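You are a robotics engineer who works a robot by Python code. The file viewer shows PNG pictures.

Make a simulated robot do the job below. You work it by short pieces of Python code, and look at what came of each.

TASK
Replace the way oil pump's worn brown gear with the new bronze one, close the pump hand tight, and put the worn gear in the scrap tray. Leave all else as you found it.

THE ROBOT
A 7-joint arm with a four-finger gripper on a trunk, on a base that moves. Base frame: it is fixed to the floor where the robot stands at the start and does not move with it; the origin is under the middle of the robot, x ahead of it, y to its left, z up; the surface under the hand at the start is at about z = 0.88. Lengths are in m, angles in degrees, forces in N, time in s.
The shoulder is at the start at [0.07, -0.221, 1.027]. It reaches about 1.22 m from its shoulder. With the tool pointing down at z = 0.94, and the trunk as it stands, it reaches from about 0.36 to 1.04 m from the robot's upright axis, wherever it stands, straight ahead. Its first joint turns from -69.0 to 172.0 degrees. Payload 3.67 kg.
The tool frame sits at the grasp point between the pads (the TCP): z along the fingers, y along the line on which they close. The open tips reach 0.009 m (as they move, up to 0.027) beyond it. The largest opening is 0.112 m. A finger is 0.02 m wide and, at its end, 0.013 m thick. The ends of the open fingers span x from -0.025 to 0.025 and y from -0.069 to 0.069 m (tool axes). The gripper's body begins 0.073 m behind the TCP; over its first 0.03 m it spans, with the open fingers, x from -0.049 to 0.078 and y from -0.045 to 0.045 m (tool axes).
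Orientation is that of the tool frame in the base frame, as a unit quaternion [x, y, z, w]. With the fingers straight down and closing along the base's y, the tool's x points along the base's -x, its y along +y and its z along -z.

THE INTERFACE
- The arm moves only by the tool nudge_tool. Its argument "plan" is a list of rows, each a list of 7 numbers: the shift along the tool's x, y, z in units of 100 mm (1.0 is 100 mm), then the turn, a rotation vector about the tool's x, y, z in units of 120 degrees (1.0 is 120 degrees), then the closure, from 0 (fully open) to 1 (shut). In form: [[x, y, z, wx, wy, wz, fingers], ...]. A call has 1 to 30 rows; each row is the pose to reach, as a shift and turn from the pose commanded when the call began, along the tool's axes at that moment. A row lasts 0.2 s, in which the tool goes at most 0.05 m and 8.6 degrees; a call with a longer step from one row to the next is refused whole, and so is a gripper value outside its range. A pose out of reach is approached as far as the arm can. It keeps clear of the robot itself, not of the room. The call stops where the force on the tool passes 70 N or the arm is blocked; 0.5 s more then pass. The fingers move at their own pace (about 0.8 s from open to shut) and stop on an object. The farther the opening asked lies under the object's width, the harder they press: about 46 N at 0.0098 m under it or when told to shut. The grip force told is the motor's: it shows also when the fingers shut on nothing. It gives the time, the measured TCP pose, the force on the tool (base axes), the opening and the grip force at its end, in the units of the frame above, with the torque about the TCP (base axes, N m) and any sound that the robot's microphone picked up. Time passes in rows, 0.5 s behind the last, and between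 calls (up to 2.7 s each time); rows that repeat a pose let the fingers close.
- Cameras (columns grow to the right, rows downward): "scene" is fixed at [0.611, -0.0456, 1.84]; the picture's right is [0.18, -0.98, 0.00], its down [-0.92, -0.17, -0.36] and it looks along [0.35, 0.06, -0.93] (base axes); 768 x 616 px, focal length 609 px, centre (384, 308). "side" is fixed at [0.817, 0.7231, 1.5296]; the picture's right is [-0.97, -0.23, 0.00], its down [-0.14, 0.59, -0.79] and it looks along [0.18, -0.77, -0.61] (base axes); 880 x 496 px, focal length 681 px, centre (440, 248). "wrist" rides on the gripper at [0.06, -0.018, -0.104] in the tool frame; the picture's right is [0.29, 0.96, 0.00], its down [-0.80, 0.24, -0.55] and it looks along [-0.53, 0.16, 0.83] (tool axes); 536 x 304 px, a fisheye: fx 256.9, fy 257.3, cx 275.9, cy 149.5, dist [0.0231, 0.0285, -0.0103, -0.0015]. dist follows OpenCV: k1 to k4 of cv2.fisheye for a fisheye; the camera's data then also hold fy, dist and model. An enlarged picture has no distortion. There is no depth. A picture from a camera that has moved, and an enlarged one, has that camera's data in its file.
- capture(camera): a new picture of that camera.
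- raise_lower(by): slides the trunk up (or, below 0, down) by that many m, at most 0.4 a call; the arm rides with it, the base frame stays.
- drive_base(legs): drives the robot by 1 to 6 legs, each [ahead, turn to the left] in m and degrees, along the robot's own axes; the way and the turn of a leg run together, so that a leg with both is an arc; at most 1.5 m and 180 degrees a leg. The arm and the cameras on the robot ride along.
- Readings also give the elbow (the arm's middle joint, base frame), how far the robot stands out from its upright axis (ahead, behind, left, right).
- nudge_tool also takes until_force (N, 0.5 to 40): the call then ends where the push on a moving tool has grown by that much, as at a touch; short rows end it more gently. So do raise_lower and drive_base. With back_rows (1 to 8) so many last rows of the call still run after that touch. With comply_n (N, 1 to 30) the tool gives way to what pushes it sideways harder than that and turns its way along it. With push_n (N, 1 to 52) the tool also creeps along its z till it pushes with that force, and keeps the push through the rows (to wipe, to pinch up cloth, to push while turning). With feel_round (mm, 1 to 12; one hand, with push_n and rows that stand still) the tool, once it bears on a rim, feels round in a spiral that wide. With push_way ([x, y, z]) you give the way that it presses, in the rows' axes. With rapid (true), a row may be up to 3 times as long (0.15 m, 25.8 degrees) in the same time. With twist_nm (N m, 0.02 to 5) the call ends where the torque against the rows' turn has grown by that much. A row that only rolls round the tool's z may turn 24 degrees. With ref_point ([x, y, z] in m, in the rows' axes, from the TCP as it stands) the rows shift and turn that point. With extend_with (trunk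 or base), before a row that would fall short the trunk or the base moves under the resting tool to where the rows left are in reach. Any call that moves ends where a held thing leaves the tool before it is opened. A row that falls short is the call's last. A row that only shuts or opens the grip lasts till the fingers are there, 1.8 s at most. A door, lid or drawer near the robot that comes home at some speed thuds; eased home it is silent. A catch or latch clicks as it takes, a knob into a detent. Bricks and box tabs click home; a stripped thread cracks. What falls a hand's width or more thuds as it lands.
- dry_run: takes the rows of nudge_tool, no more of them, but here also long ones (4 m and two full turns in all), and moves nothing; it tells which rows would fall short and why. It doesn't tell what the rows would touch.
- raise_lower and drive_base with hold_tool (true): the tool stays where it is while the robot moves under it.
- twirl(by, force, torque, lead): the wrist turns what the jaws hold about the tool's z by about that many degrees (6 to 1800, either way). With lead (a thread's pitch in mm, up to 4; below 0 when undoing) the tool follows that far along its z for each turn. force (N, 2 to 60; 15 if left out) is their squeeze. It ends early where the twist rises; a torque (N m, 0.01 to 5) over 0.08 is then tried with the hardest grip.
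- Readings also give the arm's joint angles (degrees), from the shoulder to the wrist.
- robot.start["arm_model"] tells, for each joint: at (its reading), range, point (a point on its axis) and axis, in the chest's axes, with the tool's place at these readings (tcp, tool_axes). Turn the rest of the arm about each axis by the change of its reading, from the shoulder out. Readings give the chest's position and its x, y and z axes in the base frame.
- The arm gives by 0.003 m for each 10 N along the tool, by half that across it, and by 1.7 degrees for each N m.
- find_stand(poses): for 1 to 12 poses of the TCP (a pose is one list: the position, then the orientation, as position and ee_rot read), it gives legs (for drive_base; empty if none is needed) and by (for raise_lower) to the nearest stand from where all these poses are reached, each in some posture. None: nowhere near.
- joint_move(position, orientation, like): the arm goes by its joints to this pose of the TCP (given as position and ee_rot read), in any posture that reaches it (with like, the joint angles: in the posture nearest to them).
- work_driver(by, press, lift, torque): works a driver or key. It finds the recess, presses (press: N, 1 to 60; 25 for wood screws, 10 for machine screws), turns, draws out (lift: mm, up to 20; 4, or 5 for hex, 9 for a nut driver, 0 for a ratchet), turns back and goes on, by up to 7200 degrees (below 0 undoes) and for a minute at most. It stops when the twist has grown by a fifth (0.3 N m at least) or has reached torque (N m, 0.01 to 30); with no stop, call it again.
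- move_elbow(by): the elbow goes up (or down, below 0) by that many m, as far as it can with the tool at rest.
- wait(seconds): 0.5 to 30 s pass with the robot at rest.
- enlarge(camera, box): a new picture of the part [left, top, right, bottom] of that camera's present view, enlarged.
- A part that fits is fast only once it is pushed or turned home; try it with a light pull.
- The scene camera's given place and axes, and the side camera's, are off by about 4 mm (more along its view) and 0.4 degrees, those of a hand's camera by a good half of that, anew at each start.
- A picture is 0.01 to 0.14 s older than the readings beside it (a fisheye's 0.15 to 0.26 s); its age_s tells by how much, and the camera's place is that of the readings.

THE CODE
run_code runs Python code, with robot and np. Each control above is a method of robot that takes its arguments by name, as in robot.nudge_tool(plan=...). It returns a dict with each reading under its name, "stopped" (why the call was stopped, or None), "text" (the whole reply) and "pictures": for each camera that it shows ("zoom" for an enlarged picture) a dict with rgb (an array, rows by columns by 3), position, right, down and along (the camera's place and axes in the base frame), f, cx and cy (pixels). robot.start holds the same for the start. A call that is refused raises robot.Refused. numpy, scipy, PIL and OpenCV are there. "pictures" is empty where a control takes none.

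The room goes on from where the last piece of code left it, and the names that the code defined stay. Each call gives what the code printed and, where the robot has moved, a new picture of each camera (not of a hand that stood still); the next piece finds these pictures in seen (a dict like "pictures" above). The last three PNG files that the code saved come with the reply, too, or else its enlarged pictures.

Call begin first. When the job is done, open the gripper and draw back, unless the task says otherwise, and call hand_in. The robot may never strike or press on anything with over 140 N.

Request:
begin()

```text
The code runs in /workdir/runs/start0.
clock: 0.0
position: [0.6422, -0.2889, 1.0697]
ee_rot: [0.0, 1.0, -0.001, 0.0]
force: [-0.1, -0.2, -1.0]
wrist_torque: [-0.05, 0.0, 0.0]
grip_width: 0.1118
grip_force: 0.1
joint angles: [167.3, 9.8, -0.1, 110.2, -11.4, -57.4, 3.9]
elbow: [0.2184, -0.3073, 1.5184]
trunk travel left (down, up): [-0.475, 0.365]
robot x, y, heading: [0.0033, 0.0026, -0.1]
stands out: [0.697, 0.28, 0.3, 0.378]
chest position: [0.0004, 0.0005, 1.0262]
chest axes: [[1.0, 0.0, -0.0001], [0.0, 1.0, 0.0003], [0.0001, -0.0003, 1.0]]
at 0 s; pictures: scene, wrist, side
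```

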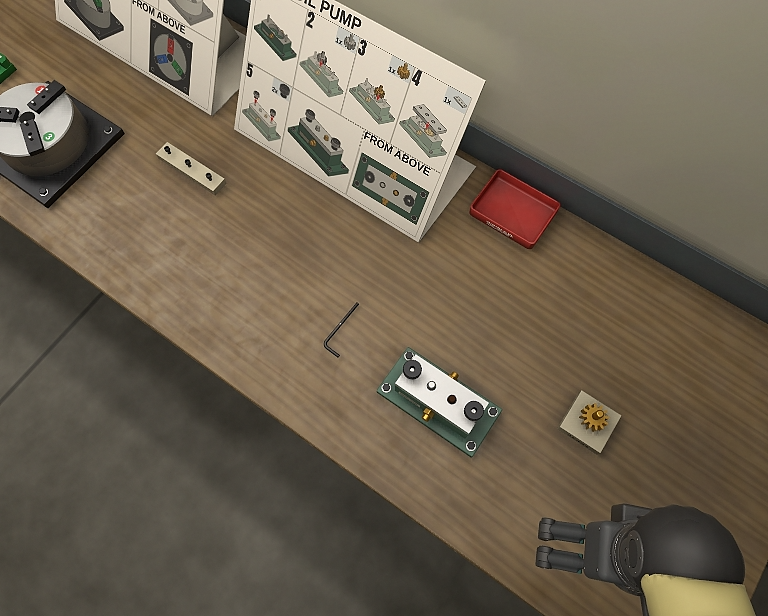

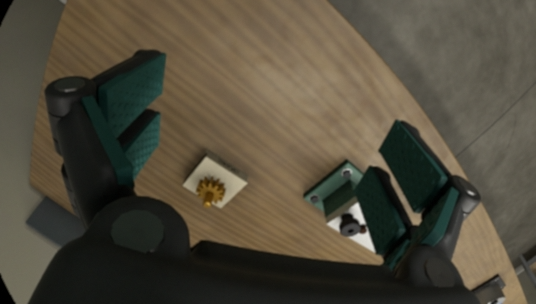

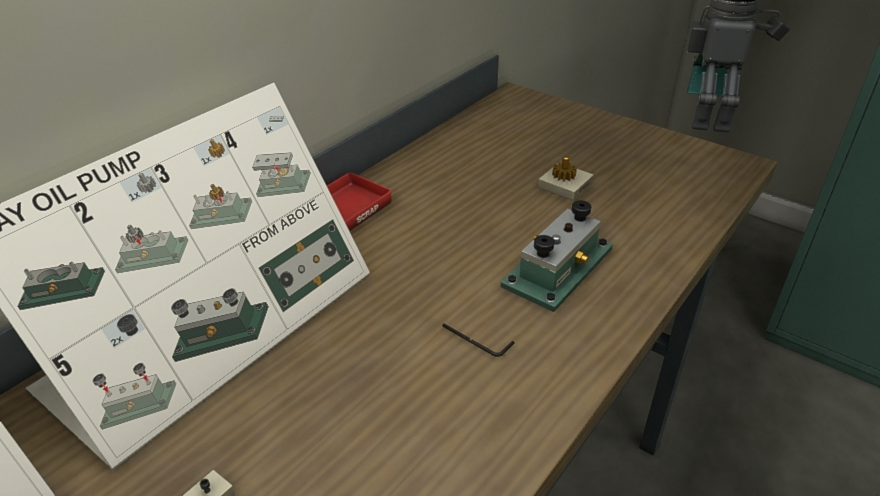

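```python
from PIL import Image
def save(p,name): Image.fromarray(np.asarray(p['rgb']).astype(np.uint8)).save(name)
print(robot.start.keys()); print(robot.start['arm_model'])
r=robot.enlarge(camera='scene',box=[370,335,510,465]); save(r['pictures']['zoom'],'a.png'); print(r['text']); print({k:v for k,v in r['pictures']['zoom'].items() if k!='rgb'}, r['pictures']['zoom']['rgb'].shape)
r=robot.enlarge(camera='side',box=[480,140,640,320]); save(r['pictures']['zoom'],'b.png')
r=robot.enlarge(camera='side',box=[0,80,380,470]); save(r['pictures']['zoom'],'c.png')
```

```text
dict_keys(['stopped', 'text', 'clock', 'position', 'ee_rot', 'force', 'wrist_torque', 'grip_width', 'grip_force', 'joint angles', 'elbow', 'trunk travel left (down, up)', 'robot x, y, heading', 'stands out', 'chest position', 'chest axes', 'pictures', 'arm_model'])
{'at': [167.31, 9.83, -0.08, 110.21, -11.38, -57.42, 3.91], 'range': [[-66.0, 170.0], [-23.0, 147.0], [-147.0, 147.0], [2.0, 144.0], [-164.0, 164.0], [-115.0, 115.0], [-172.0, 172.0]], 'point': [[0.0699, -0.1358, 0.0001], [0.0699, -0.2211, 0.0002], [0.1036, -0.2477, 0.1501], [0.218, -0.3098, 0.492], [0.3669, -0.3068, 0.4396], [0.6413, -0.288, 0.2639], [0.6413, -0.288, 0.2089]], 'axis': [[0.0, -1.0, 0.0003], [0.9756, -0.0001, -0.2195], [0.2163, -0.1704, 0.9613], [0.0388, 0.9854, 0.166], [0.8408, 0.0576, -0.5382], [0.0685, -0.9976, 0.0004], [0.0003, -0.0003, -1.0]], 'slides': [False, False, False, False, False, False, False], 'tcp': [0.6414, -0.2881, 0.0424], 'tool_axes': [[-1.0, -0.0003, -0.0003], [-0.0003, 1.0, -0.0003], [0.0003, -0.0003, -1.0]]}
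4.74 times; it has an f, cx and cy of its own
{'position': array([ 0.611 , -0.0456,  1.84  ]), 'right': array([ 0.1801, -0.9837,  0.    ]), 'down': array([-0.918 , -0.168 , -0.3593]), 'along': array([ 0.3535,  0.0647, -0.9332]), 'f': 2887.0, 'cx': 118.6, 'cy': -127.9, 'age_s': 0.1} (616, 768, 3)
at 0 s; pictures: a.png, b.png, c.png
```

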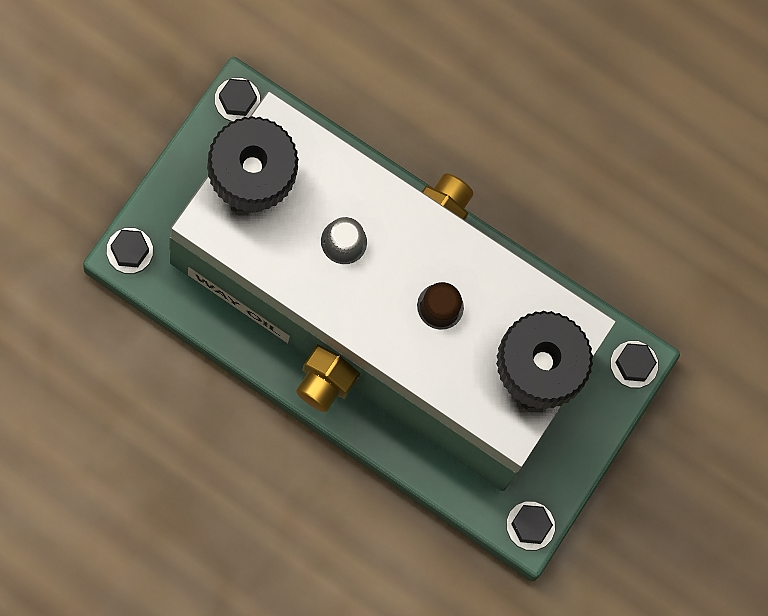

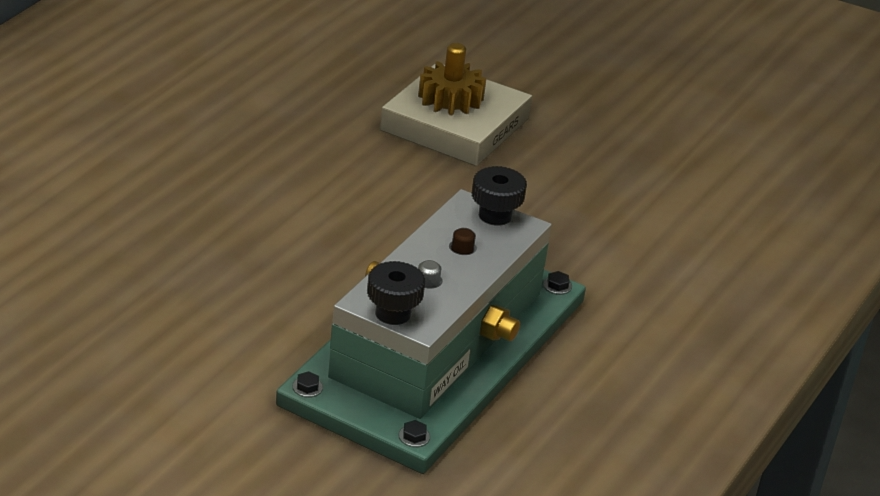

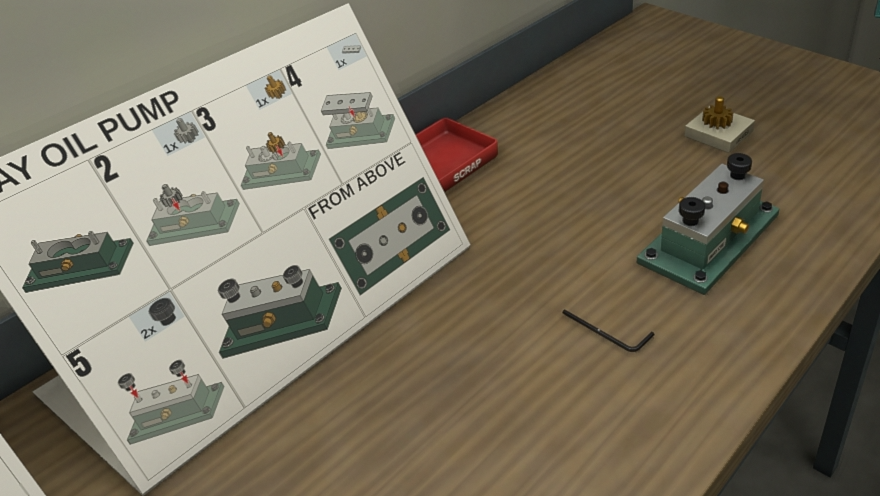

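```python
Z={}
def zoom(cam,box,name):
    r=robot.enlarge(camera=cam,box=box); p=r['pictures']['zoom']; save(p,name); Z[name]=p; return p
zoom('scene',[230,0,490,245],'a.png')
zoom('side',[100,100,330,280],'b.png')
zoom('scene',[540,375,640,465],'c.png')
```

```text
at 0 s; pictures: a.png, b.png, c.png
```

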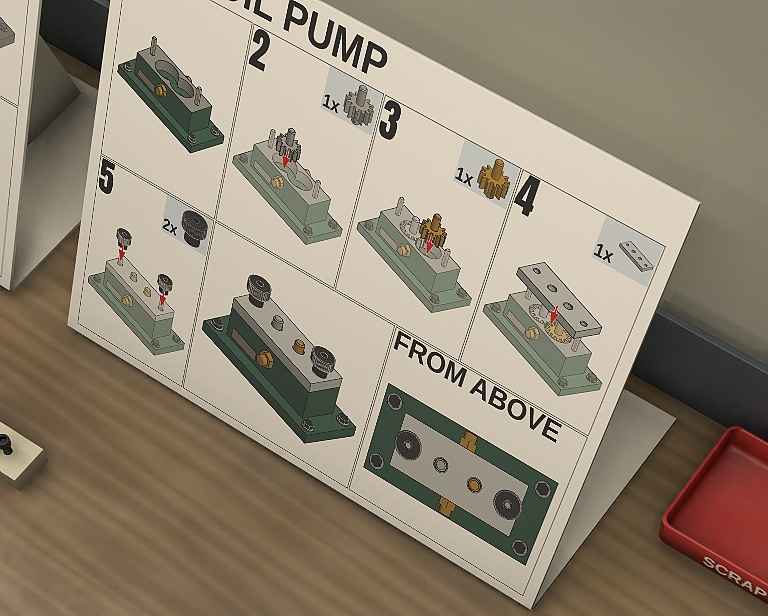

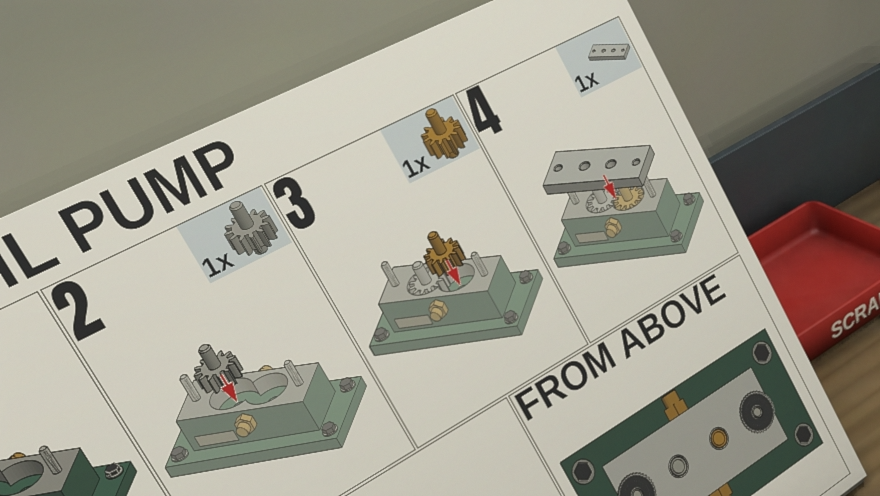

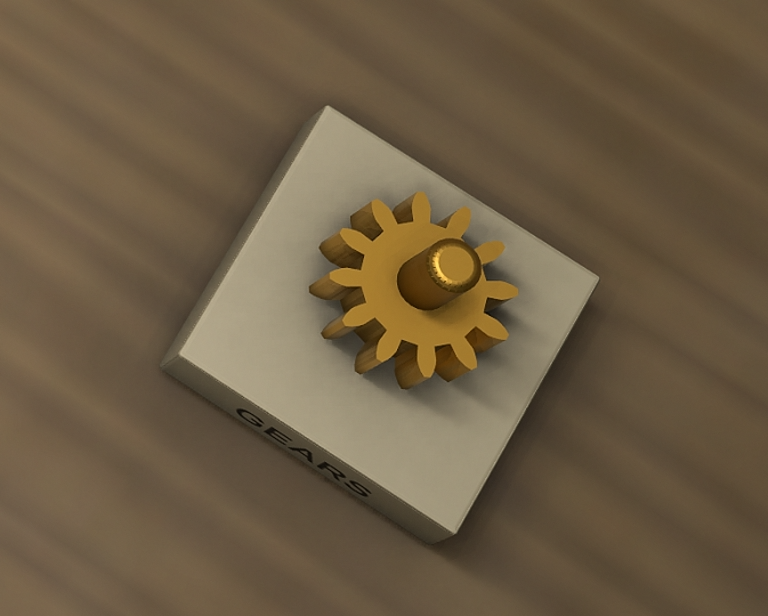

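```python
def ray(p,uv):
    d=np.array(p['along'])+np.array(p['right'])*(uv[0]-p['cx'])/p['f']+np.array(p['down'])*(uv[1]-p['cy'])/p['f']
    return np.array(p['position'],float), d/np.linalg.norm(d)
def tri(*obs):
    A=np.zeros((3,3));b=np.zeros(3);R=[]
    for p,uv in obs:
        o,d=ray(p,uv);M=np.eye(3)-np.outer(d,d);A+=M;b+=M@o;R.append((o,M))
    x=np.linalg.solve(A,b);return x,[round(float(np.linalg.norm(M@(x-o)))*1000,1) for o,M in R]
def onz(p,uv,z):
    o,d=ray(p,uv);return o+d*(z-o[2])/d[2]
def proj(p,X):
    v=np.array(X)-np.array(p['position']);z=v@np.array(p['along'])
    return np.array([p['cx']+p['f']*(v@np.array(p['right']))/z,p['cy']+p['f']*(v@np.array(p['down']))/z])
np.set_printoptions(precision=4,suppress=True)
S=zoom('scene',[370,335,510,465],'a.png'); D=zoom('side',[480,140,640,320],'b.png'); G=Z['c.png']
pts={'nutL':((253,158),(396,276)),'nutR':((546,354),(500,179)),'steel':((344,235),(429,266)),'brown':((442,301),(464,233)),
'covL_front':((172,231),(429,348)),'covL_back':((268,92),(334,306)),'covR_front':((518,468),(551,224)),'covR_back':((615,322),(463,190)),
'boltLf':((129,246),(415,428)),'boltLb':((237,95),(308,379)),'boltRf':((532,523),(559,277)),'baseLf':((84,266),(425,462)),'baseLb':((233,58),(277,394)),'baseRf':((536,577),(585,288))}
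for k,(a,b) in pts.items(): print(k,*tri((S,a),(D,b)))
for k,(a,b) in {'gtop':((455,264),(456,48)),'blk_fl':((180,355),(479,146)),'blk_bl':((327,105),(382,108)),'blk_fr':((456,533),(532,96))}.items(): print(k,*tri((G,a),(D,b)))
```

```text
nutL [ 0.8528 -0.0431  0.9638] [3.2, 3.2]
nutR [ 0.8079 -0.141   0.9648] [3.0, 3.0]
steel [ 0.8377 -0.0754  0.949 ] [2.9, 2.9]
brown [ 0.8224 -0.1087  0.9492] [2.8, 2.8]
covL_front [ 0.8316 -0.0214  0.9382] [3.2, 3.2]
covL_back [ 0.8825 -0.0442  0.9386] [3.3, 3.3]
covR_front [ 0.7771 -0.1398  0.9408] [2.6, 2.6]
covR_back [ 0.8271 -0.1638  0.9398] [3.5, 3.5]
boltLf [ 0.8335 -0.0071  0.8973] [3.8, 3.8]
boltLb [ 0.892  -0.0339  0.8965] [3.7, 3.7]
boltRf [ 0.7678 -0.1508  0.8986] [3.1, 3.1]
baseLf [0.8262 0.007  0.8881] [3.8, 3.8]
baseLb [ 0.9075 -0.0302  0.8864] [4.0, 4.0]
baseRf [ 0.7524 -0.1552  0.8903] [3.1, 3.1]
gtop [ 0.8438 -0.3307  0.9337] [2.4, 2.4]
blk_fl [ 0.8215 -0.2831  0.8941] [3.0, 3.0]
blk_bl [ 0.885  -0.3117  0.8953] [2.9, 2.9]
blk_fr [ 0.7928 -0.3458  0.8967] [2.7, 2.7]
at 0 s; pictures: a.png, b.png
```

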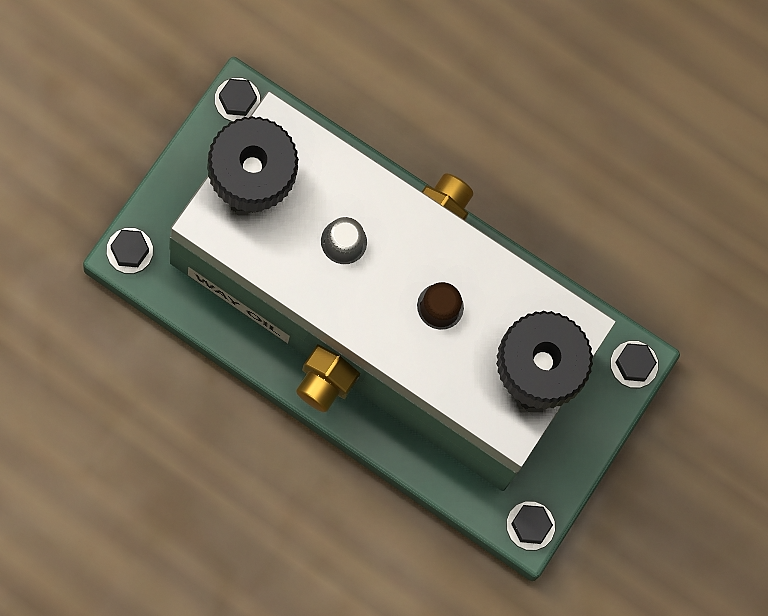

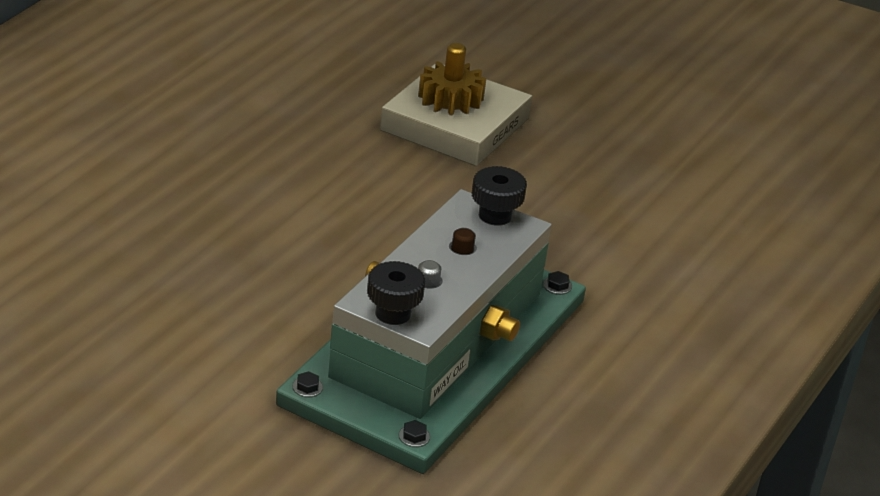

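```python
import cv2
from scipy.spatial.transform import Rotation as Rot
ST={'r':robot.start,'g':0.0,'p':np.array(robot.start['position'],float),'R':Rot.from_quat(robot.start['ee_rot'])}
def Rd(yaw): return Rot.from_euler('z',yaw,degrees=True)*Rot.from_quat([0,1,0,0])
def yaw_of(R):
    m=R.as_matrix(); return np.degrees(np.arctan2(-m[1,0],-m[0,0]))
def tilt_of(R): return np.degrees(R.as_matrix()[:2,2])
def rep(r,tag=''):
    R=Rot.from_quat(r['ee_rot'])
    print(tag,'t',r['clock'],'p',np.array(r['position']),'yaw %.1f'%yaw_of(R),'tilt',tilt_of(R).round(1),'F',r['force'],'T',r['wrist_torque'],'w',r['grip_width'],'gf',r['grip_force'],'j7',r['joint angles'][6],'STOP' if r['stopped'] else '',r['stopped'] or '')
    extra=[l for l in r['text'].split('\n') if not any(l.startswith(k) for k in ['clock','position','ee_rot','force','wrist_torque','grip_','joint angles','elbow','trunk','robot x','stands out','chest'])]
    if extra: print('   ',extra)
def upd(r):
    ST['r']=r; return r
def cur(): return np.array(ST['r']['position'],float),Rot.from_quat(ST['r']['ee_rot'])
def rows_to(p,R,g,step=0.04,astep=8.0,p0=None,R0=None,hold=0):
    if p0 is None: p0,R0=cur()
    d=R0.inv().apply(np.array(p)-p0); w=(R0.inv()*R).as_rotvec(degrees=True)
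    n=int(max(1,np.ceil(np.linalg.norm(d)/step),np.ceil(np.linalg.norm(w)/astep)))
    rows=[list(d*10*k/n)+list(w/120*k/n)+[g] for k in range(1,n+1)]
    return [[float(x) for x in r] for r in rows+[rows[-1]]*hold]
def go(p=None,yaw=None,g=None,R=None,step=0.04,astep=8.0,hold=0,quiet=False,**kw):
    p0,R0=cur()
    if p is None: p=p0
    if R is None: R=R0 if yaw is None else Rd(yaw)
    if g is None: g=ST['g']
    ST['g']=g
    rows=rows_to(p,R,g,step,astep,hold=hold)
    assert len(rows)<=30,len(rows)
    r=upd(robot.nudge_tool(plan=rows,**kw))
    if not quiet or r['stopped']: rep(r)
    return r
r=go([0.72,-0.22,1.06],yaw=0,g=0.0)
print(r['text']); print({k:{a:b for a,b in v.items() if a!='rgb'} for k,v in r['pictures'].items()})
print(onz(robot.start['pictures']['scene'],(515,208),0.885))
```

```text
 t 1.1 p [ 0.7217 -0.2199  1.0593] yaw -0.0 tilt [-0.2  0. ] F [0.8, 0.6, 0.0] T [-0.03, -0.04, -0.02] w 0.1118 gf 0.1 j7 6.8  
    ["joints allow a turn about the tool's z of: [90.0, -220.0]"]
clock: 1.1
position: [0.7217, -0.2199, 1.0593]
ee_rot: [0.0, 1.0, 0.0, -0.002]
force: [0.8, 0.6, 0.0]
wrist_torque: [-0.03, -0.04, -0.02]
grip_width: 0.1118
grip_force: 0.1
joint angles: [158.5, 5.3, 5.0, 100.0, -7.9, -59.4, 6.8]
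elbow: [0.2957, -0.2657, 1.4965]
joints allow a turn about the tool's z of: [90.0, -220.0]
trunk travel left (down, up): [-0.475, 0.365]
robot x, y, heading: [0.0032, 0.0026, -0.1]
stands out: [0.778, 0.28, 0.3, 0.332]
chest position: [-0.0001, 0.0004, 1.0262]
chest axes: [[1.0, -0.0003, 0.0004], [0.0003, 1.0, 0.0005], [-0.0004, -0.0005, 1.0]]
{}
[ 1.204  -0.1758  0.885 ]
at 1 s; pictures: scene, wrist, side
```

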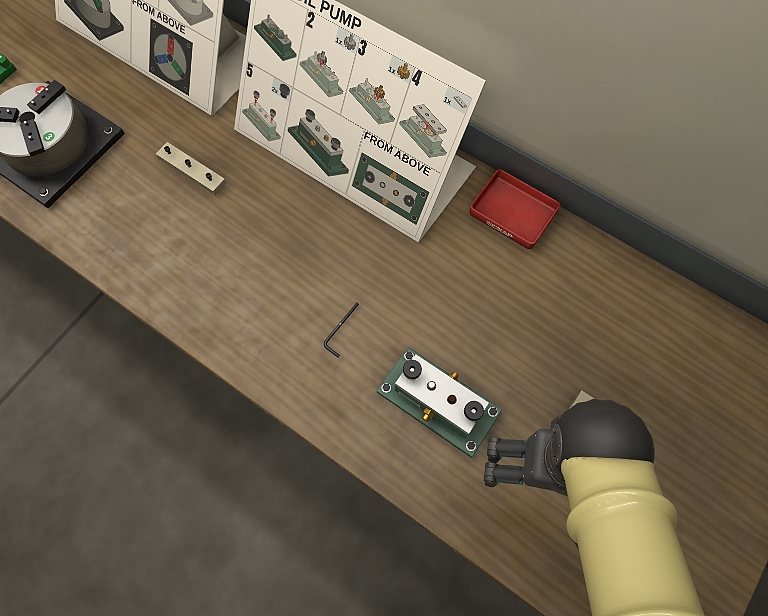

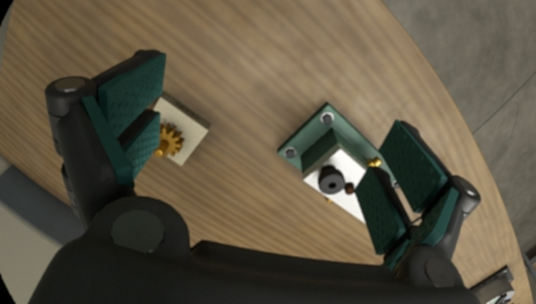

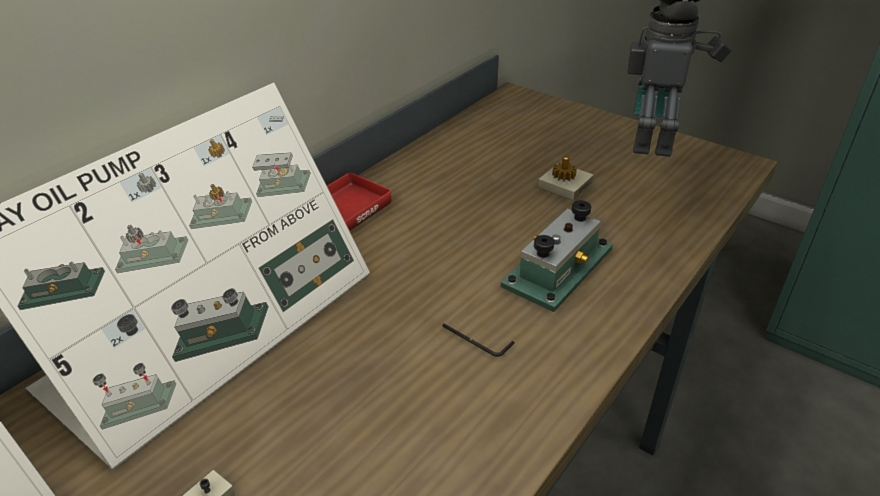

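```python
r=go([0.80,0.06,1.02],yaw=65,g=0.0,step=0.03) if False else go([0.80,0.08,1.06],yaw=65,g=0.0,step=0.03)
r=go([0.80,0.08,0.99],yaw=65,g=0.88,step=0.02,hold=3)
p,R=cur()
c=proj(robot.start['pictures']['side'],p); print(c)
zoom('side',[int(c[0]-90),int(c[1]-80),int(c[0]+90),int(c[1]+30)],'a.png')
c=proj(robot.start['pictures']['scene'],p); print(c)
zoom('scene',[int(c[0]-60),int(c[1]-50),int(c[0]+60),int(c[1]+50)],'b.png')
w=zoom('wrist',[170,40,400,260],'c.png'); print({a:b for a,b in w.items() if a!='rgb'})
```

```text
t 3.8 p [0.7968 0.0785 1.0619] yaw 65.1 tilt [0.3 0. ] F [-0.1, -0.9, 0.5] T [0.05, 0.02, 0.01] w 0.1118 gf 0.1 j7 -31.0  
    ["joints allow a turn about the tool's z of: [70.0, -160.0]"]
 t 5.2 p [0.8007 0.0814 0.989 ] yaw 65.1 tilt [0.1 0.2] F [-0.9, 0.2, 0.2] T [0.0, 0.02, -0.01] w 0.0131 gf 0.1 j7 -29.7  
    ['mean force: [-0.09, 0.48, -0.33]', "joints allow a turn about the tool's z of: [60.0, -170.0]"]
[575.3258 288.6959]
[320.3915 385.2873]
{'position': array([0.7912, 0.0195, 1.0927]), 'right': array([-0.9897,  0.143 , -0.0032]), 'down': array([0.1169, 0.8212, 0.5587]), 'along': array([ 0.0825,  0.5525, -0.8294]), 'f': 527.2, 'cx': 243.6, 'cy': 266.4, 'age_s': 0.234}
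at 5 s; pictures: scene, wrist, side, a.png, b.png, c.png
```

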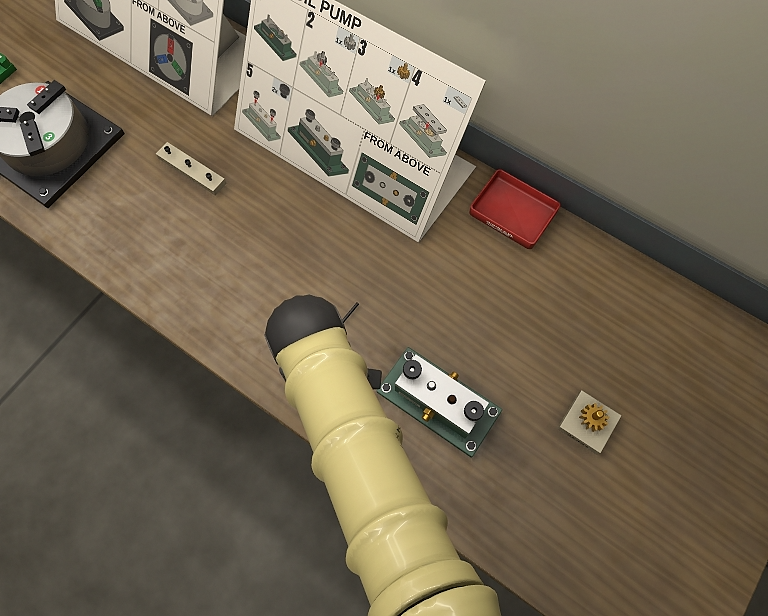

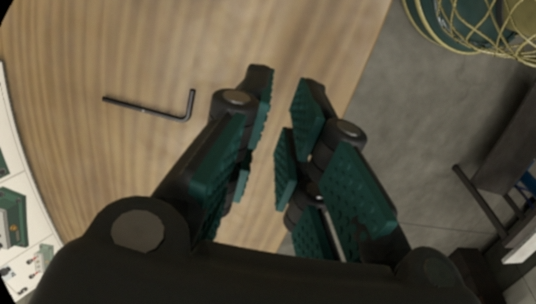

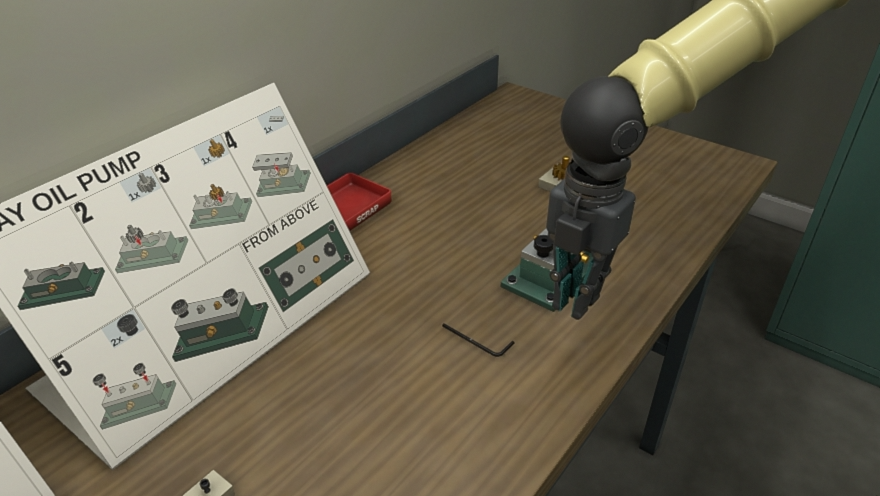

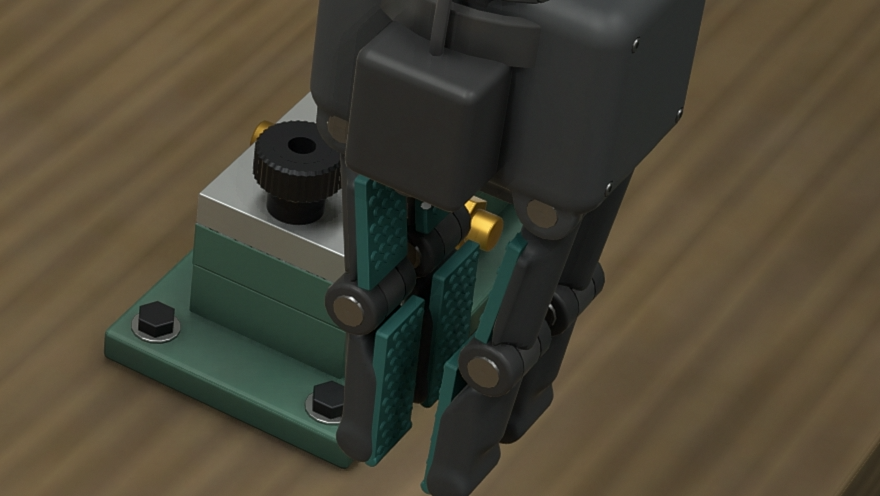

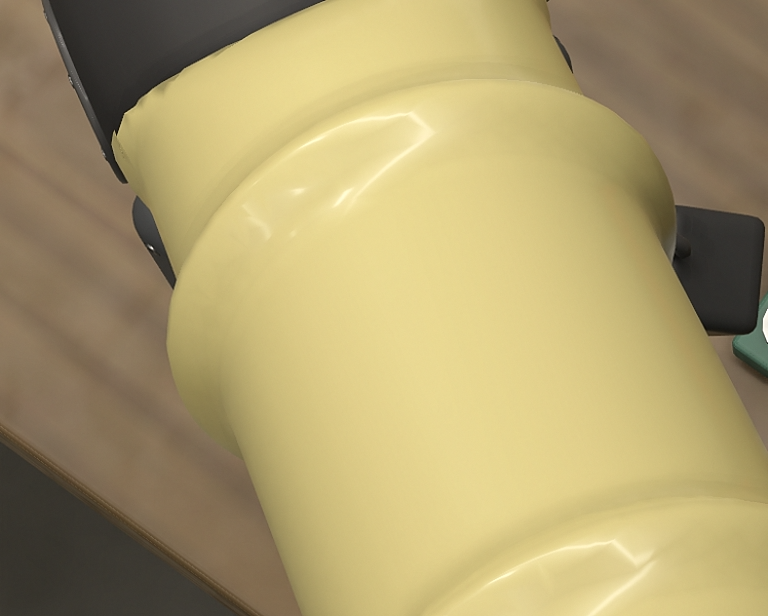

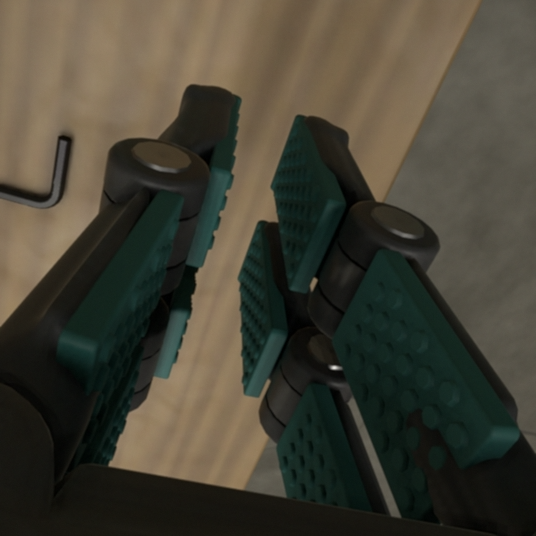

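```python
CMD={'p':cur()[0],'R':cur()[1]}
LOG=[]
def sync():
    CMD['p'],CMD['R']=cur()
def run(rows,quiet=False,**kw):
    rows=[[float(x) for x in r] for r in rows]
    r=upd(robot.nudge_tool(plan=rows,**kw)); l=np.array(rows[-1]); ST['g']=l[6]
    if r['stopped'] or any(k in kw for k in ['push_n','comply_n']): sync()
    else:
        CMD['p']=CMD['p']+CMD['R'].apply(l[:3]/10); CMD['R']=CMD['R']*Rot.from_rotvec(l[3:6]*120,degrees=True)
    p,R=cur(); e=(p-CMD['p'])*1000; er=(R*CMD['R'].inv()).as_rotvec(degrees=True)
    LOG.append((p,CMD['p'].copy(),e,er))
    if not quiet or r['stopped']:
        rep(r); print('    err mm',e.round(1),'deg',er.round(2))
    return r
def go(p=None,yaw=None,g=None,R=None,step=0.04,astep=8.0,hold=2,quiet=False,**kw):
    p0,R0=CMD['p'],CMD['R']
    if p is None: p=p0
    if R is None: R=R0 if yaw is None else Rd(yaw)
    if g is None: g=ST['g']
    rows=rows_to(p,R,g,step,astep,p0,R0,hold=hold)
    assert len(rows)<=30,len(rows)
    return run(rows,quiet=quiet,**kw)
def rep(r,tag=''):
    R=Rot.from_quat(r['ee_rot'])
    print(tag,'t',r['clock'],'p',np.array(r['position']),'yaw %.1f'%yaw_of(R),'tilt',tilt_of(R).round(1),'F',r.get('mean force',r['force']),'T',r['wrist_torque'],'w',r['grip_width'],'gf',r['grip_force'],'j7',r['joint angles'][6],'STOP' if r['stopped'] else '',r['stopped'] or '')
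    extra=[l for l in r['text'].split('\n') if not any(l.startswith(k) for k in ['clock','position','ee_rot','force','wrist_torque','grip_','joint angles','elbow','trunk','robot x','stands out','chest','mean force','joints allow'])]
    if extra: print('   ',extra)
V={}
def wz(name,box=(170,40,400,270),f=None):
    p=robot.enlarge(camera='wrist',box=list(box))['pictures']['zoom']
    p['tcp']=cur(); p['cmd']=(CMD['p'].copy(),CMD['R']); V[name]=p
    if f: save(p,f)
    return p
go([0.80,0.08,1.05],yaw=65,g=0)
C0=np.array([0.830,-0.092,0])
go([0.83,-0.092,1.04],yaw=65,hold=3); wz('v65',(130,20,430,270),'a.png')
go([0.83,-0.092,1.04],yaw=155,hold=3); wz('v155',(130,20,430,270),'b.png')
go([0.83,-0.092,1.04],yaw=-25,hold=3); wz('v-25',(130,20,430,270),'c.png')
```

```text
t 6.2 p [0.8017 0.0803 1.0482] yaw 64.9 tilt [-0.4 -0.1] F [-0.4, -0.3, 1.27] T [0.02, 0.03, 0.0] w 0.1124 gf 0.0 j7 -30.7  
    err mm [ 1.7  0.3 -1.8] deg [-0.15  0.45 -0.07]
 t 8.0 p [ 0.8316 -0.0903  1.0392] yaw 64.9 tilt [-0.4 -0.1] F [0.26, -0.2, 0.2] T [-0.07, 0.01, 0.02] w 0.1124 gf 0.0 j7 -39.3  
    err mm [ 1.6  1.7 -0.8] deg [-0.15  0.45 -0.07]
 t 11.3 p [ 0.8301 -0.0901  1.0401] yaw 155.0 tilt [-0.  -0.1] F [0.24, -0.02, 0.01] T [-0.01, 0.0, 0.0] w 0.1124 gf 0.0 j7 -116.3  
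    err mm [0.1 1.9 0.1] deg [-0.11  0.02  0.04]
 t 16.6 p [ 0.8308 -0.0907  1.0399] yaw -25.1 tilt [0. 0.] F [0.14, -0.09, -0.13] T [-0.01, -0.01, 0.0] w 0.1124 gf 0.1 j7 32.9  
    err mm [ 0.8  1.3 -0.1] deg [ 0.    0.   -0.07]
at 17 s; pictures: scene, wrist, side, a.png, b.png, c.png
```

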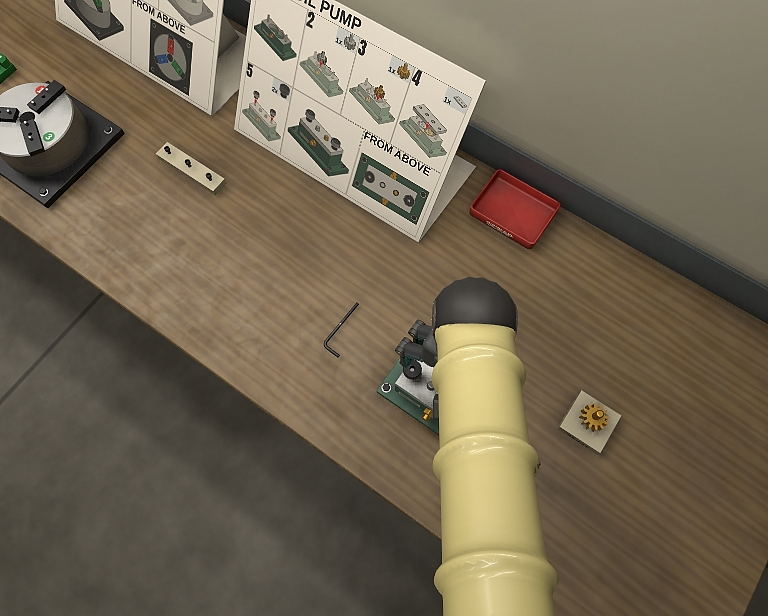

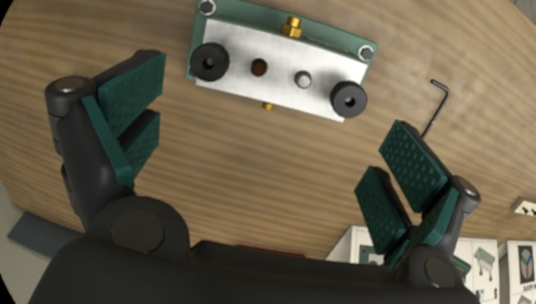

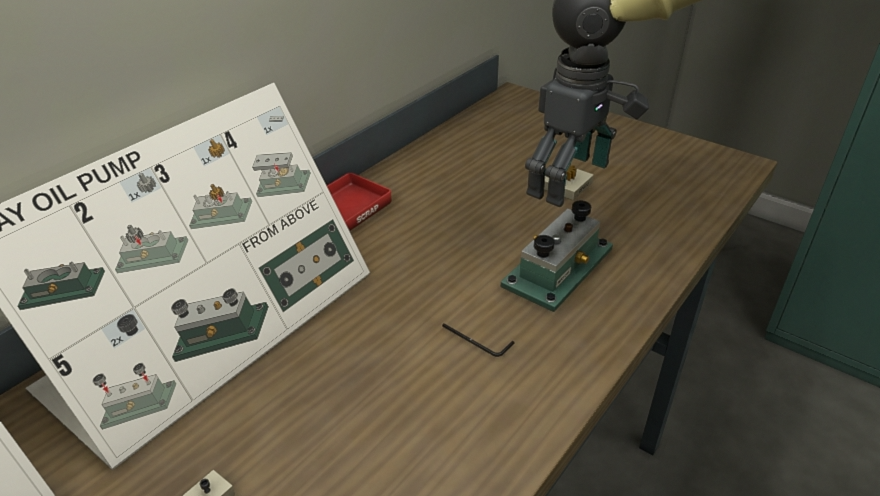

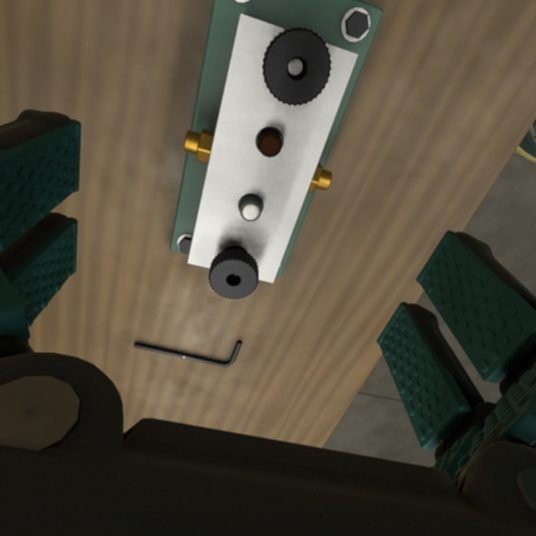

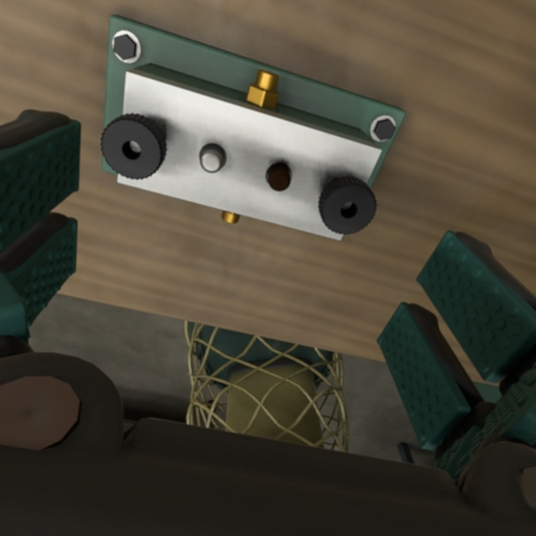

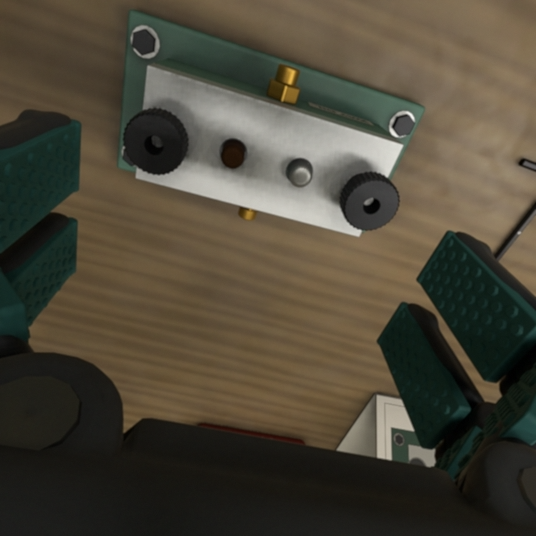

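```python
from scipy.optimize import least_squares
V['S']=S;V['D']=D;V['G']=G
OBS=[]
for k,(a,b) in pts.items(): OBS+= [('S',k,a),('D',k,b)]
OBS+=[('S','boltRb',(634,361))]
def add(v,d):
    for k,uv in d.items(): OBS.append((v,k,uv))
add('v65',{'nutR':(297,67),'nutL':(234,280),'steel':(251,211),'covR_back':(240,14),'covR_front':(358,54),'covL_back':(188,263),'covL_front':(273,282),'boltRf':(356,24)})
add('v155',{'nutL':(132,147),'nutR':(349,209),'steel':(210,161),'brown':(278,178),'covL_back':(126,71),'covR_back':(381,150),'covL_front':(117,182),'covR_front':(341,239),'boltLb':(125,45),'boltRb':(384,129)})
add('v-25',{'nutR':(155,143),'nutL':(371,205),'brown':(233,156),'steel':(299,175),'covR_front':(147,66),'covL_front':(403,144),'covR_back':(136,178),'covL_back':(360,236),'boltRf':(143,40),'boltLf':(403,124)})
for k,(a,b) in {'gtop':((455,264),(456,48)),'blk_fl':((180,355),(479,146)),'blk_bl':((327,105),(382,108)),'blk_fr':((456,533),(532,96))}.items(): OBS+=[('G',k,a),('D',k,b)]
CAL={'w':np.zeros(6),'scene':np.zeros(6),'side':np.zeros(6)}
def kind(p):
    if 'tcp' in p: return 'w'
    return 'scene' if p['position'][2]>1.7 else 'side'
def corr(p,cal=None,extra=None):
    cal=cal or CAL; k=kind(p); c=cal[k]; q=dict(p)
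    if k=='w':
        R=p['tcp'][1]; dp=R.apply(c[:3]); dR=Rot.from_rotvec(R.apply(c[3:]))
    else: dp=c[:3]; dR=Rot.from_rotvec(c[3:])
    if extra is not None: dp=dp+extra[:3]; dR=Rot.from_rotvec(extra[3:])*dR
    q['position']=np.array(p['position'])+dp
    for a in ['right','down','along']: q[a]=dR.apply(np.array(p[a]))
    return q
def bundle():
    global PT,EX
    names=sorted({o[1] for o in OBS}); wv=sorted({o[0] for o in OBS if 'tcp' in V[o[0]]})
    X0=[tri(*[(V[v],uv) for v,k,uv in OBS if k==n])[0] for n in names]
    def unpack(x):
        cal={'w':x[:6],'scene':x[6:12],'side':x[12:18]}
        ex={v:x[18+6*i:24+6*i] for i,v in enumerate(wv)}
        P=dict(zip(names,x[18+6*len(wv):].reshape(-1,3))); return cal,ex,P
    def res(x):
        cal,ex,P=unpack(x); cams={v:corr(V[v],cal,ex.get(v)) for v in {o[0] for o in OBS}}
        r=[(proj(cams[v],P[k])-uv)/1.0 for v,k,uv in OBS]
        r+=[cal['w'][:3]/0.002,cal['w'][3:]/np.radians(0.25)]
        for c in ['scene','side']: r+=[cal[c][:3]/0.005,cal[c][3:]/np.radians(0.4)]
        for v in wv: r+=[ex[v][:3]/0.0005,ex[v][3:]/np.radians(0.1)]
        return np.concatenate(r)
    s=least_squares(res,np.concatenate([np.zeros(18+6*len(wv)),np.ravel(X0)]),x_scale=1e-3,loss='soft_l1',f_scale=1.5)
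    cal,EX,PT=unpack(s.x); CAL.update(cal)
    rr=s.fun[:2*len(OBS)].reshape(-1,2); print('rms',np.sqrt((rr**2).mean()),[(o[0],o[1],r.round(1)) for o,r in zip(OBS,rr) if np.linalg.norm(r)>2.5])
    for k in cal: print(k,cal[k][:3]*1000,np.degrees(cal[k][3:]))
    for k in EX: print(k,EX[k][:3]*1000,np.degrees(EX[k][3:]))
    for k in PT: print(k,PT[k])
bundle()
```

```text
rms 0.6825697287602733 []
w [-2.2075  1.4392  0.1956] [-0.1659  0.0094  0.1861]
scene [ 1.4205  1.5716 -0.0013] [0.1669 0.1719 0.411 ]
side [-1.5344  0.7376  1.1575] [-0.0062 -0.5094  0.0279]
v-25 [ 0.1375 -0.0245 -0.1615] [-0.0032 -0.0237 -0.0131]
v155 [-0.0417  0.0431 -0.0585] [ 0.0161 -0.0042  0.0235]
v65 [-0.0933 -0.0413  0.2128] [-0.0105  0.0434 -0.0381]
baseLb [ 0.9081 -0.0243  0.8913]
baseLf [0.8272 0.012  0.8919]
baseRf [ 0.7543 -0.1501  0.8933]
blk_bl [ 0.8865 -0.3042  0.9002]
blk_fl [ 0.8235 -0.2765  0.8981]
blk_fr [ 0.7951 -0.3391  0.9005]
boltLb [ 0.8927 -0.0284  0.9007]
boltLf [ 0.8344 -0.002   0.901 ]
boltRb [ 0.8276 -0.1712  0.9014]
boltRf [ 0.7695 -0.1455  0.9016]
brown [ 0.8236 -0.1032  0.9523]
covL_back [ 0.8828 -0.0384  0.9434]
covL_front [ 0.8324 -0.0159  0.9427]
covR_back [ 0.8288 -0.1577  0.9442]
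covR_front [ 0.7787 -0.1351  0.9436]
gtop [ 0.8454 -0.3236  0.9379]
nutL [ 0.8535 -0.0378  0.9673]
nutR [ 0.8089 -0.1357  0.968 ]
steel [ 0.8384 -0.0701  0.9525]
at 17 s; pictures: none, as the robot has not moved
```

```python
sc=corr(robot.start['pictures']['scene'])
for n,uv in {'edge1':(0,218),'edge2':(540,616),'key1':(357,303),'key2':(325,345),'key3':(339,356),'card':(419,240),'cardb':(475,167),'tray1':(470,210),'tray2':(531,249),'tray3':(561,207),'tray4':(498,168),'back':(768,322)}.items(): print(n,onz(sc,uv,0.884))
ANG=65.7
U=np.array([np.cos(np.radians(ANG)),np.sin(np.radians(ANG)),0]); Vv=np.array([U[1],-U[0],0])
PC=np.array([0.8309,-0.0867,0])
# re-zero the commanded pose estimate with the mean error
CMD['p']=CMD['p']+np.array([0.0007,0.0014,-0.0003])
go([0.72,-0.30,1.04],yaw=20,g=0.88)
go([0.72,-0.30,0.93],yaw=20,hold=4)
r=go([0.72,-0.30,0.895],step=0.002,hold=0,until_force=3)
```

```text
edge1 [1.0124 0.7331 0.884 ]
edge2 [ 0.556  -0.2748  0.884 ]
key1 [0.9713 0.074  0.884 ]
key2 [0.8889 0.1106 0.884 ]
key3 [0.8749 0.084  0.884 ]
card [ 1.1077 -0.0089  0.884 ]
cardb [ 1.2751 -0.0851  0.884 ]
tray1 [ 1.1838 -0.0885  0.884 ]
tray2 [ 1.1266 -0.2036  0.884 ]
tray3 [ 1.2201 -0.2478  0.884 ]
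tray4 [ 1.2808 -0.127   0.884 ]
back [ 1.065 -0.604  0.884]
 t 18.7 p [ 0.7177 -0.3005  1.0391] yaw 19.8 tilt [-0.   0.1] F [-0.22, -0.35, -0.01] T [0.02, 0.0, -0.01] w 0.0134 gf 0.0 j7 -10.5  
    err mm [-2.3 -0.5 -0.9] deg [ 0.11  0.02 -0.19]
 t 20.3 p [ 0.7153 -0.3028  0.9306] yaw 19.8 tilt [-0.   0.1] F [0.34, 0.13, -0.06] T [-0.01, -0.04, 0.02] w 0.0134 gf 0.0 j7 -9.5  
    err mm [-4.7 -2.8  0.6] deg [ 0.11  0.02 -0.19]
 t 23.7 p [ 0.7183 -0.3017  0.906 ] yaw 19.8 tilt [-0.   0.1] F [0.0, -1.2, 2.1] T [-0.04, -0.04, -0.02] w 0.0139 gf 0.2 j7 -9.3 STOP stopped in row 15: the force on the tool changed by as much as was asked; the commanded pose now lies on the row's line, as far along as the tool got
    ["stopped in row 15: the force on the tool changed by as much as was asked; the commanded pose now lies on the row's line, as far along as the tool got"]
    err mm [0. 0. 0.] deg [0. 0. 0.]
at 24 s; pictures: scene, wrist, side
```

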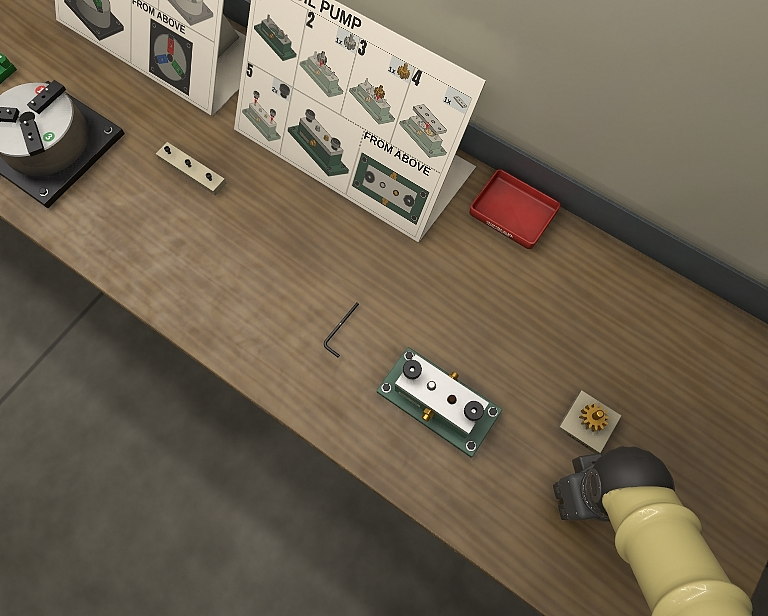

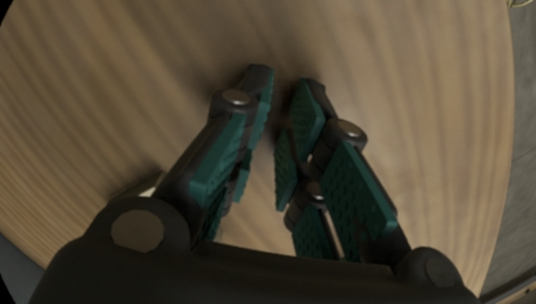

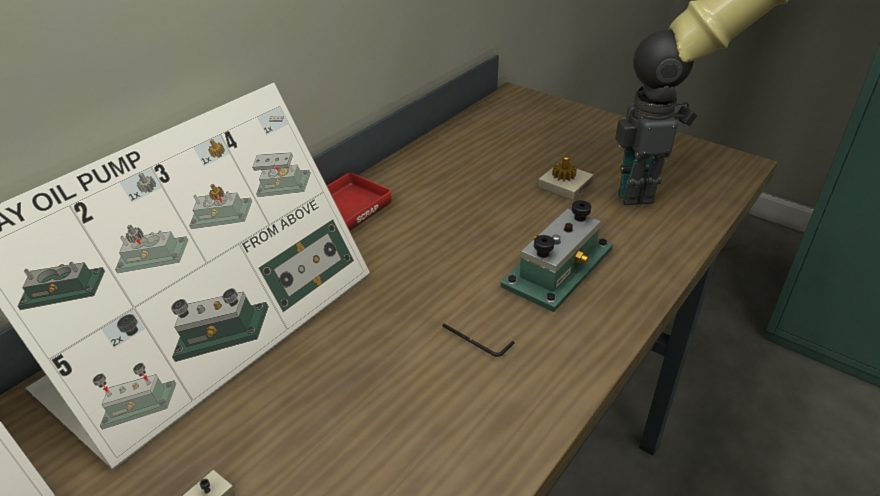

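```python
def gw(w): return float(np.clip(1-w/0.112,0,1))
def rel(dp,g=None,n=1,hold=2,dR=None,quiet=False,**kw):
    R=CMD['R'] if dR is None else dR*CMD['R']
    return go(CMD['p']+np.array(dp,float),R=R,g=g,hold=hold,quiet=quiet,**kw)
def fine(p,yaw=None,R=None,it=4,tol=0.0004,quiet=False,g=None):
    R=Rd(yaw) if R is None else R
    for i in range(it):
        pc,Rc=cur(); e=np.array(p)-pc; dR=R*Rc.inv()
        if np.linalg.norm(e)<tol and dR.magnitude()<np.radians(0.2): break
        rel(e,dR=dR,g=g,hold=2,quiet=True)
        if not quiet: print('   fine',((cur()[0]-p)*1000).round(1),(cur()[1]*R.inv()).as_rotvec(degrees=True).round(2))
    sync()
    return ST['r']
wz('tip13',(200,50,380,230),'a.png')
for w in [0.028,0.056]:
    rel([0,0,0.008],quiet=True)
    rel([0,0,0],g=gw(w),hold=4,quiet=True)
    r=rel([0,0,-0.016],step=0.001,hold=0,until_force=3)
    wz('tip%d'%(w*1000),(180,40,400,230),'b.png' if w<0.03 else 'c.png')
rel([0,0,0.03])
fine([0.72,-0.30,0.94],20,tol=0.0002)
```

```text
t 28.3 p [ 0.7186 -0.3015  0.9066] yaw 19.8 tilt [-0.   0.1] F [0.0, -0.3, 1.3] T [-0.02, -0.04, 0.02] w 0.0276 gf 0.1 j7 -9.4 STOP stopped in row 10: the force on the tool changed by as much as was asked; the commanded pose now lies on the row's line, as far along as the tool got
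    ["stopped in row 10: the force on the tool changed by as much as was asked; the commanded pose now lies on the row's line, as far along as the tool got"]
    err mm [0. 0. 0.] deg [0. 0. 0.]
 t 33.5 p [ 0.7184 -0.3028  0.9061] yaw 19.9 tilt [ 0.  -0.1] F [-0.1, -0.1, 1.2] T [0.07, 0.01, -0.03] w 0.0557 gf 0.1 j7 -9.4 STOP stopped in row 13: the force on the tool changed by as much as was asked; the commanded pose now lies on the row's line, as far along as the tool got
    ["stopped in row 13: the force on the tool changed by as much as was asked; the commanded pose now lies on the row's line, as far along as the tool got"]
    err mm [0. 0. 0.] deg [0. 0. 0.]
 t 34.6 p [ 0.7197 -0.3023  0.9363] yaw 19.9 tilt [ 0.  -0.1] F [0.0, -0.19, 0.14] T [-0.02, 0.01, 0.04] w 0.0557 gf 0.0 j7 -9.8  
    err mm [1.3 0.5 0.2] deg [ 0. -0. -0.]
   fine [-0.7 -0.2 -0.6] [-0.13  0.09 -0.08]
   fine [0.  1.7 0. ] [-0.11 -0.02 -0.08]
   fine [-0.8 -0.3  0. ] [ 0.45  0.08 -0.08]
   fine [1.4 0.1 0.6] [-0.13  0.09 -0.19]
at 38 s; pictures: scene, wrist, side, a.png, b.png, c.png
```

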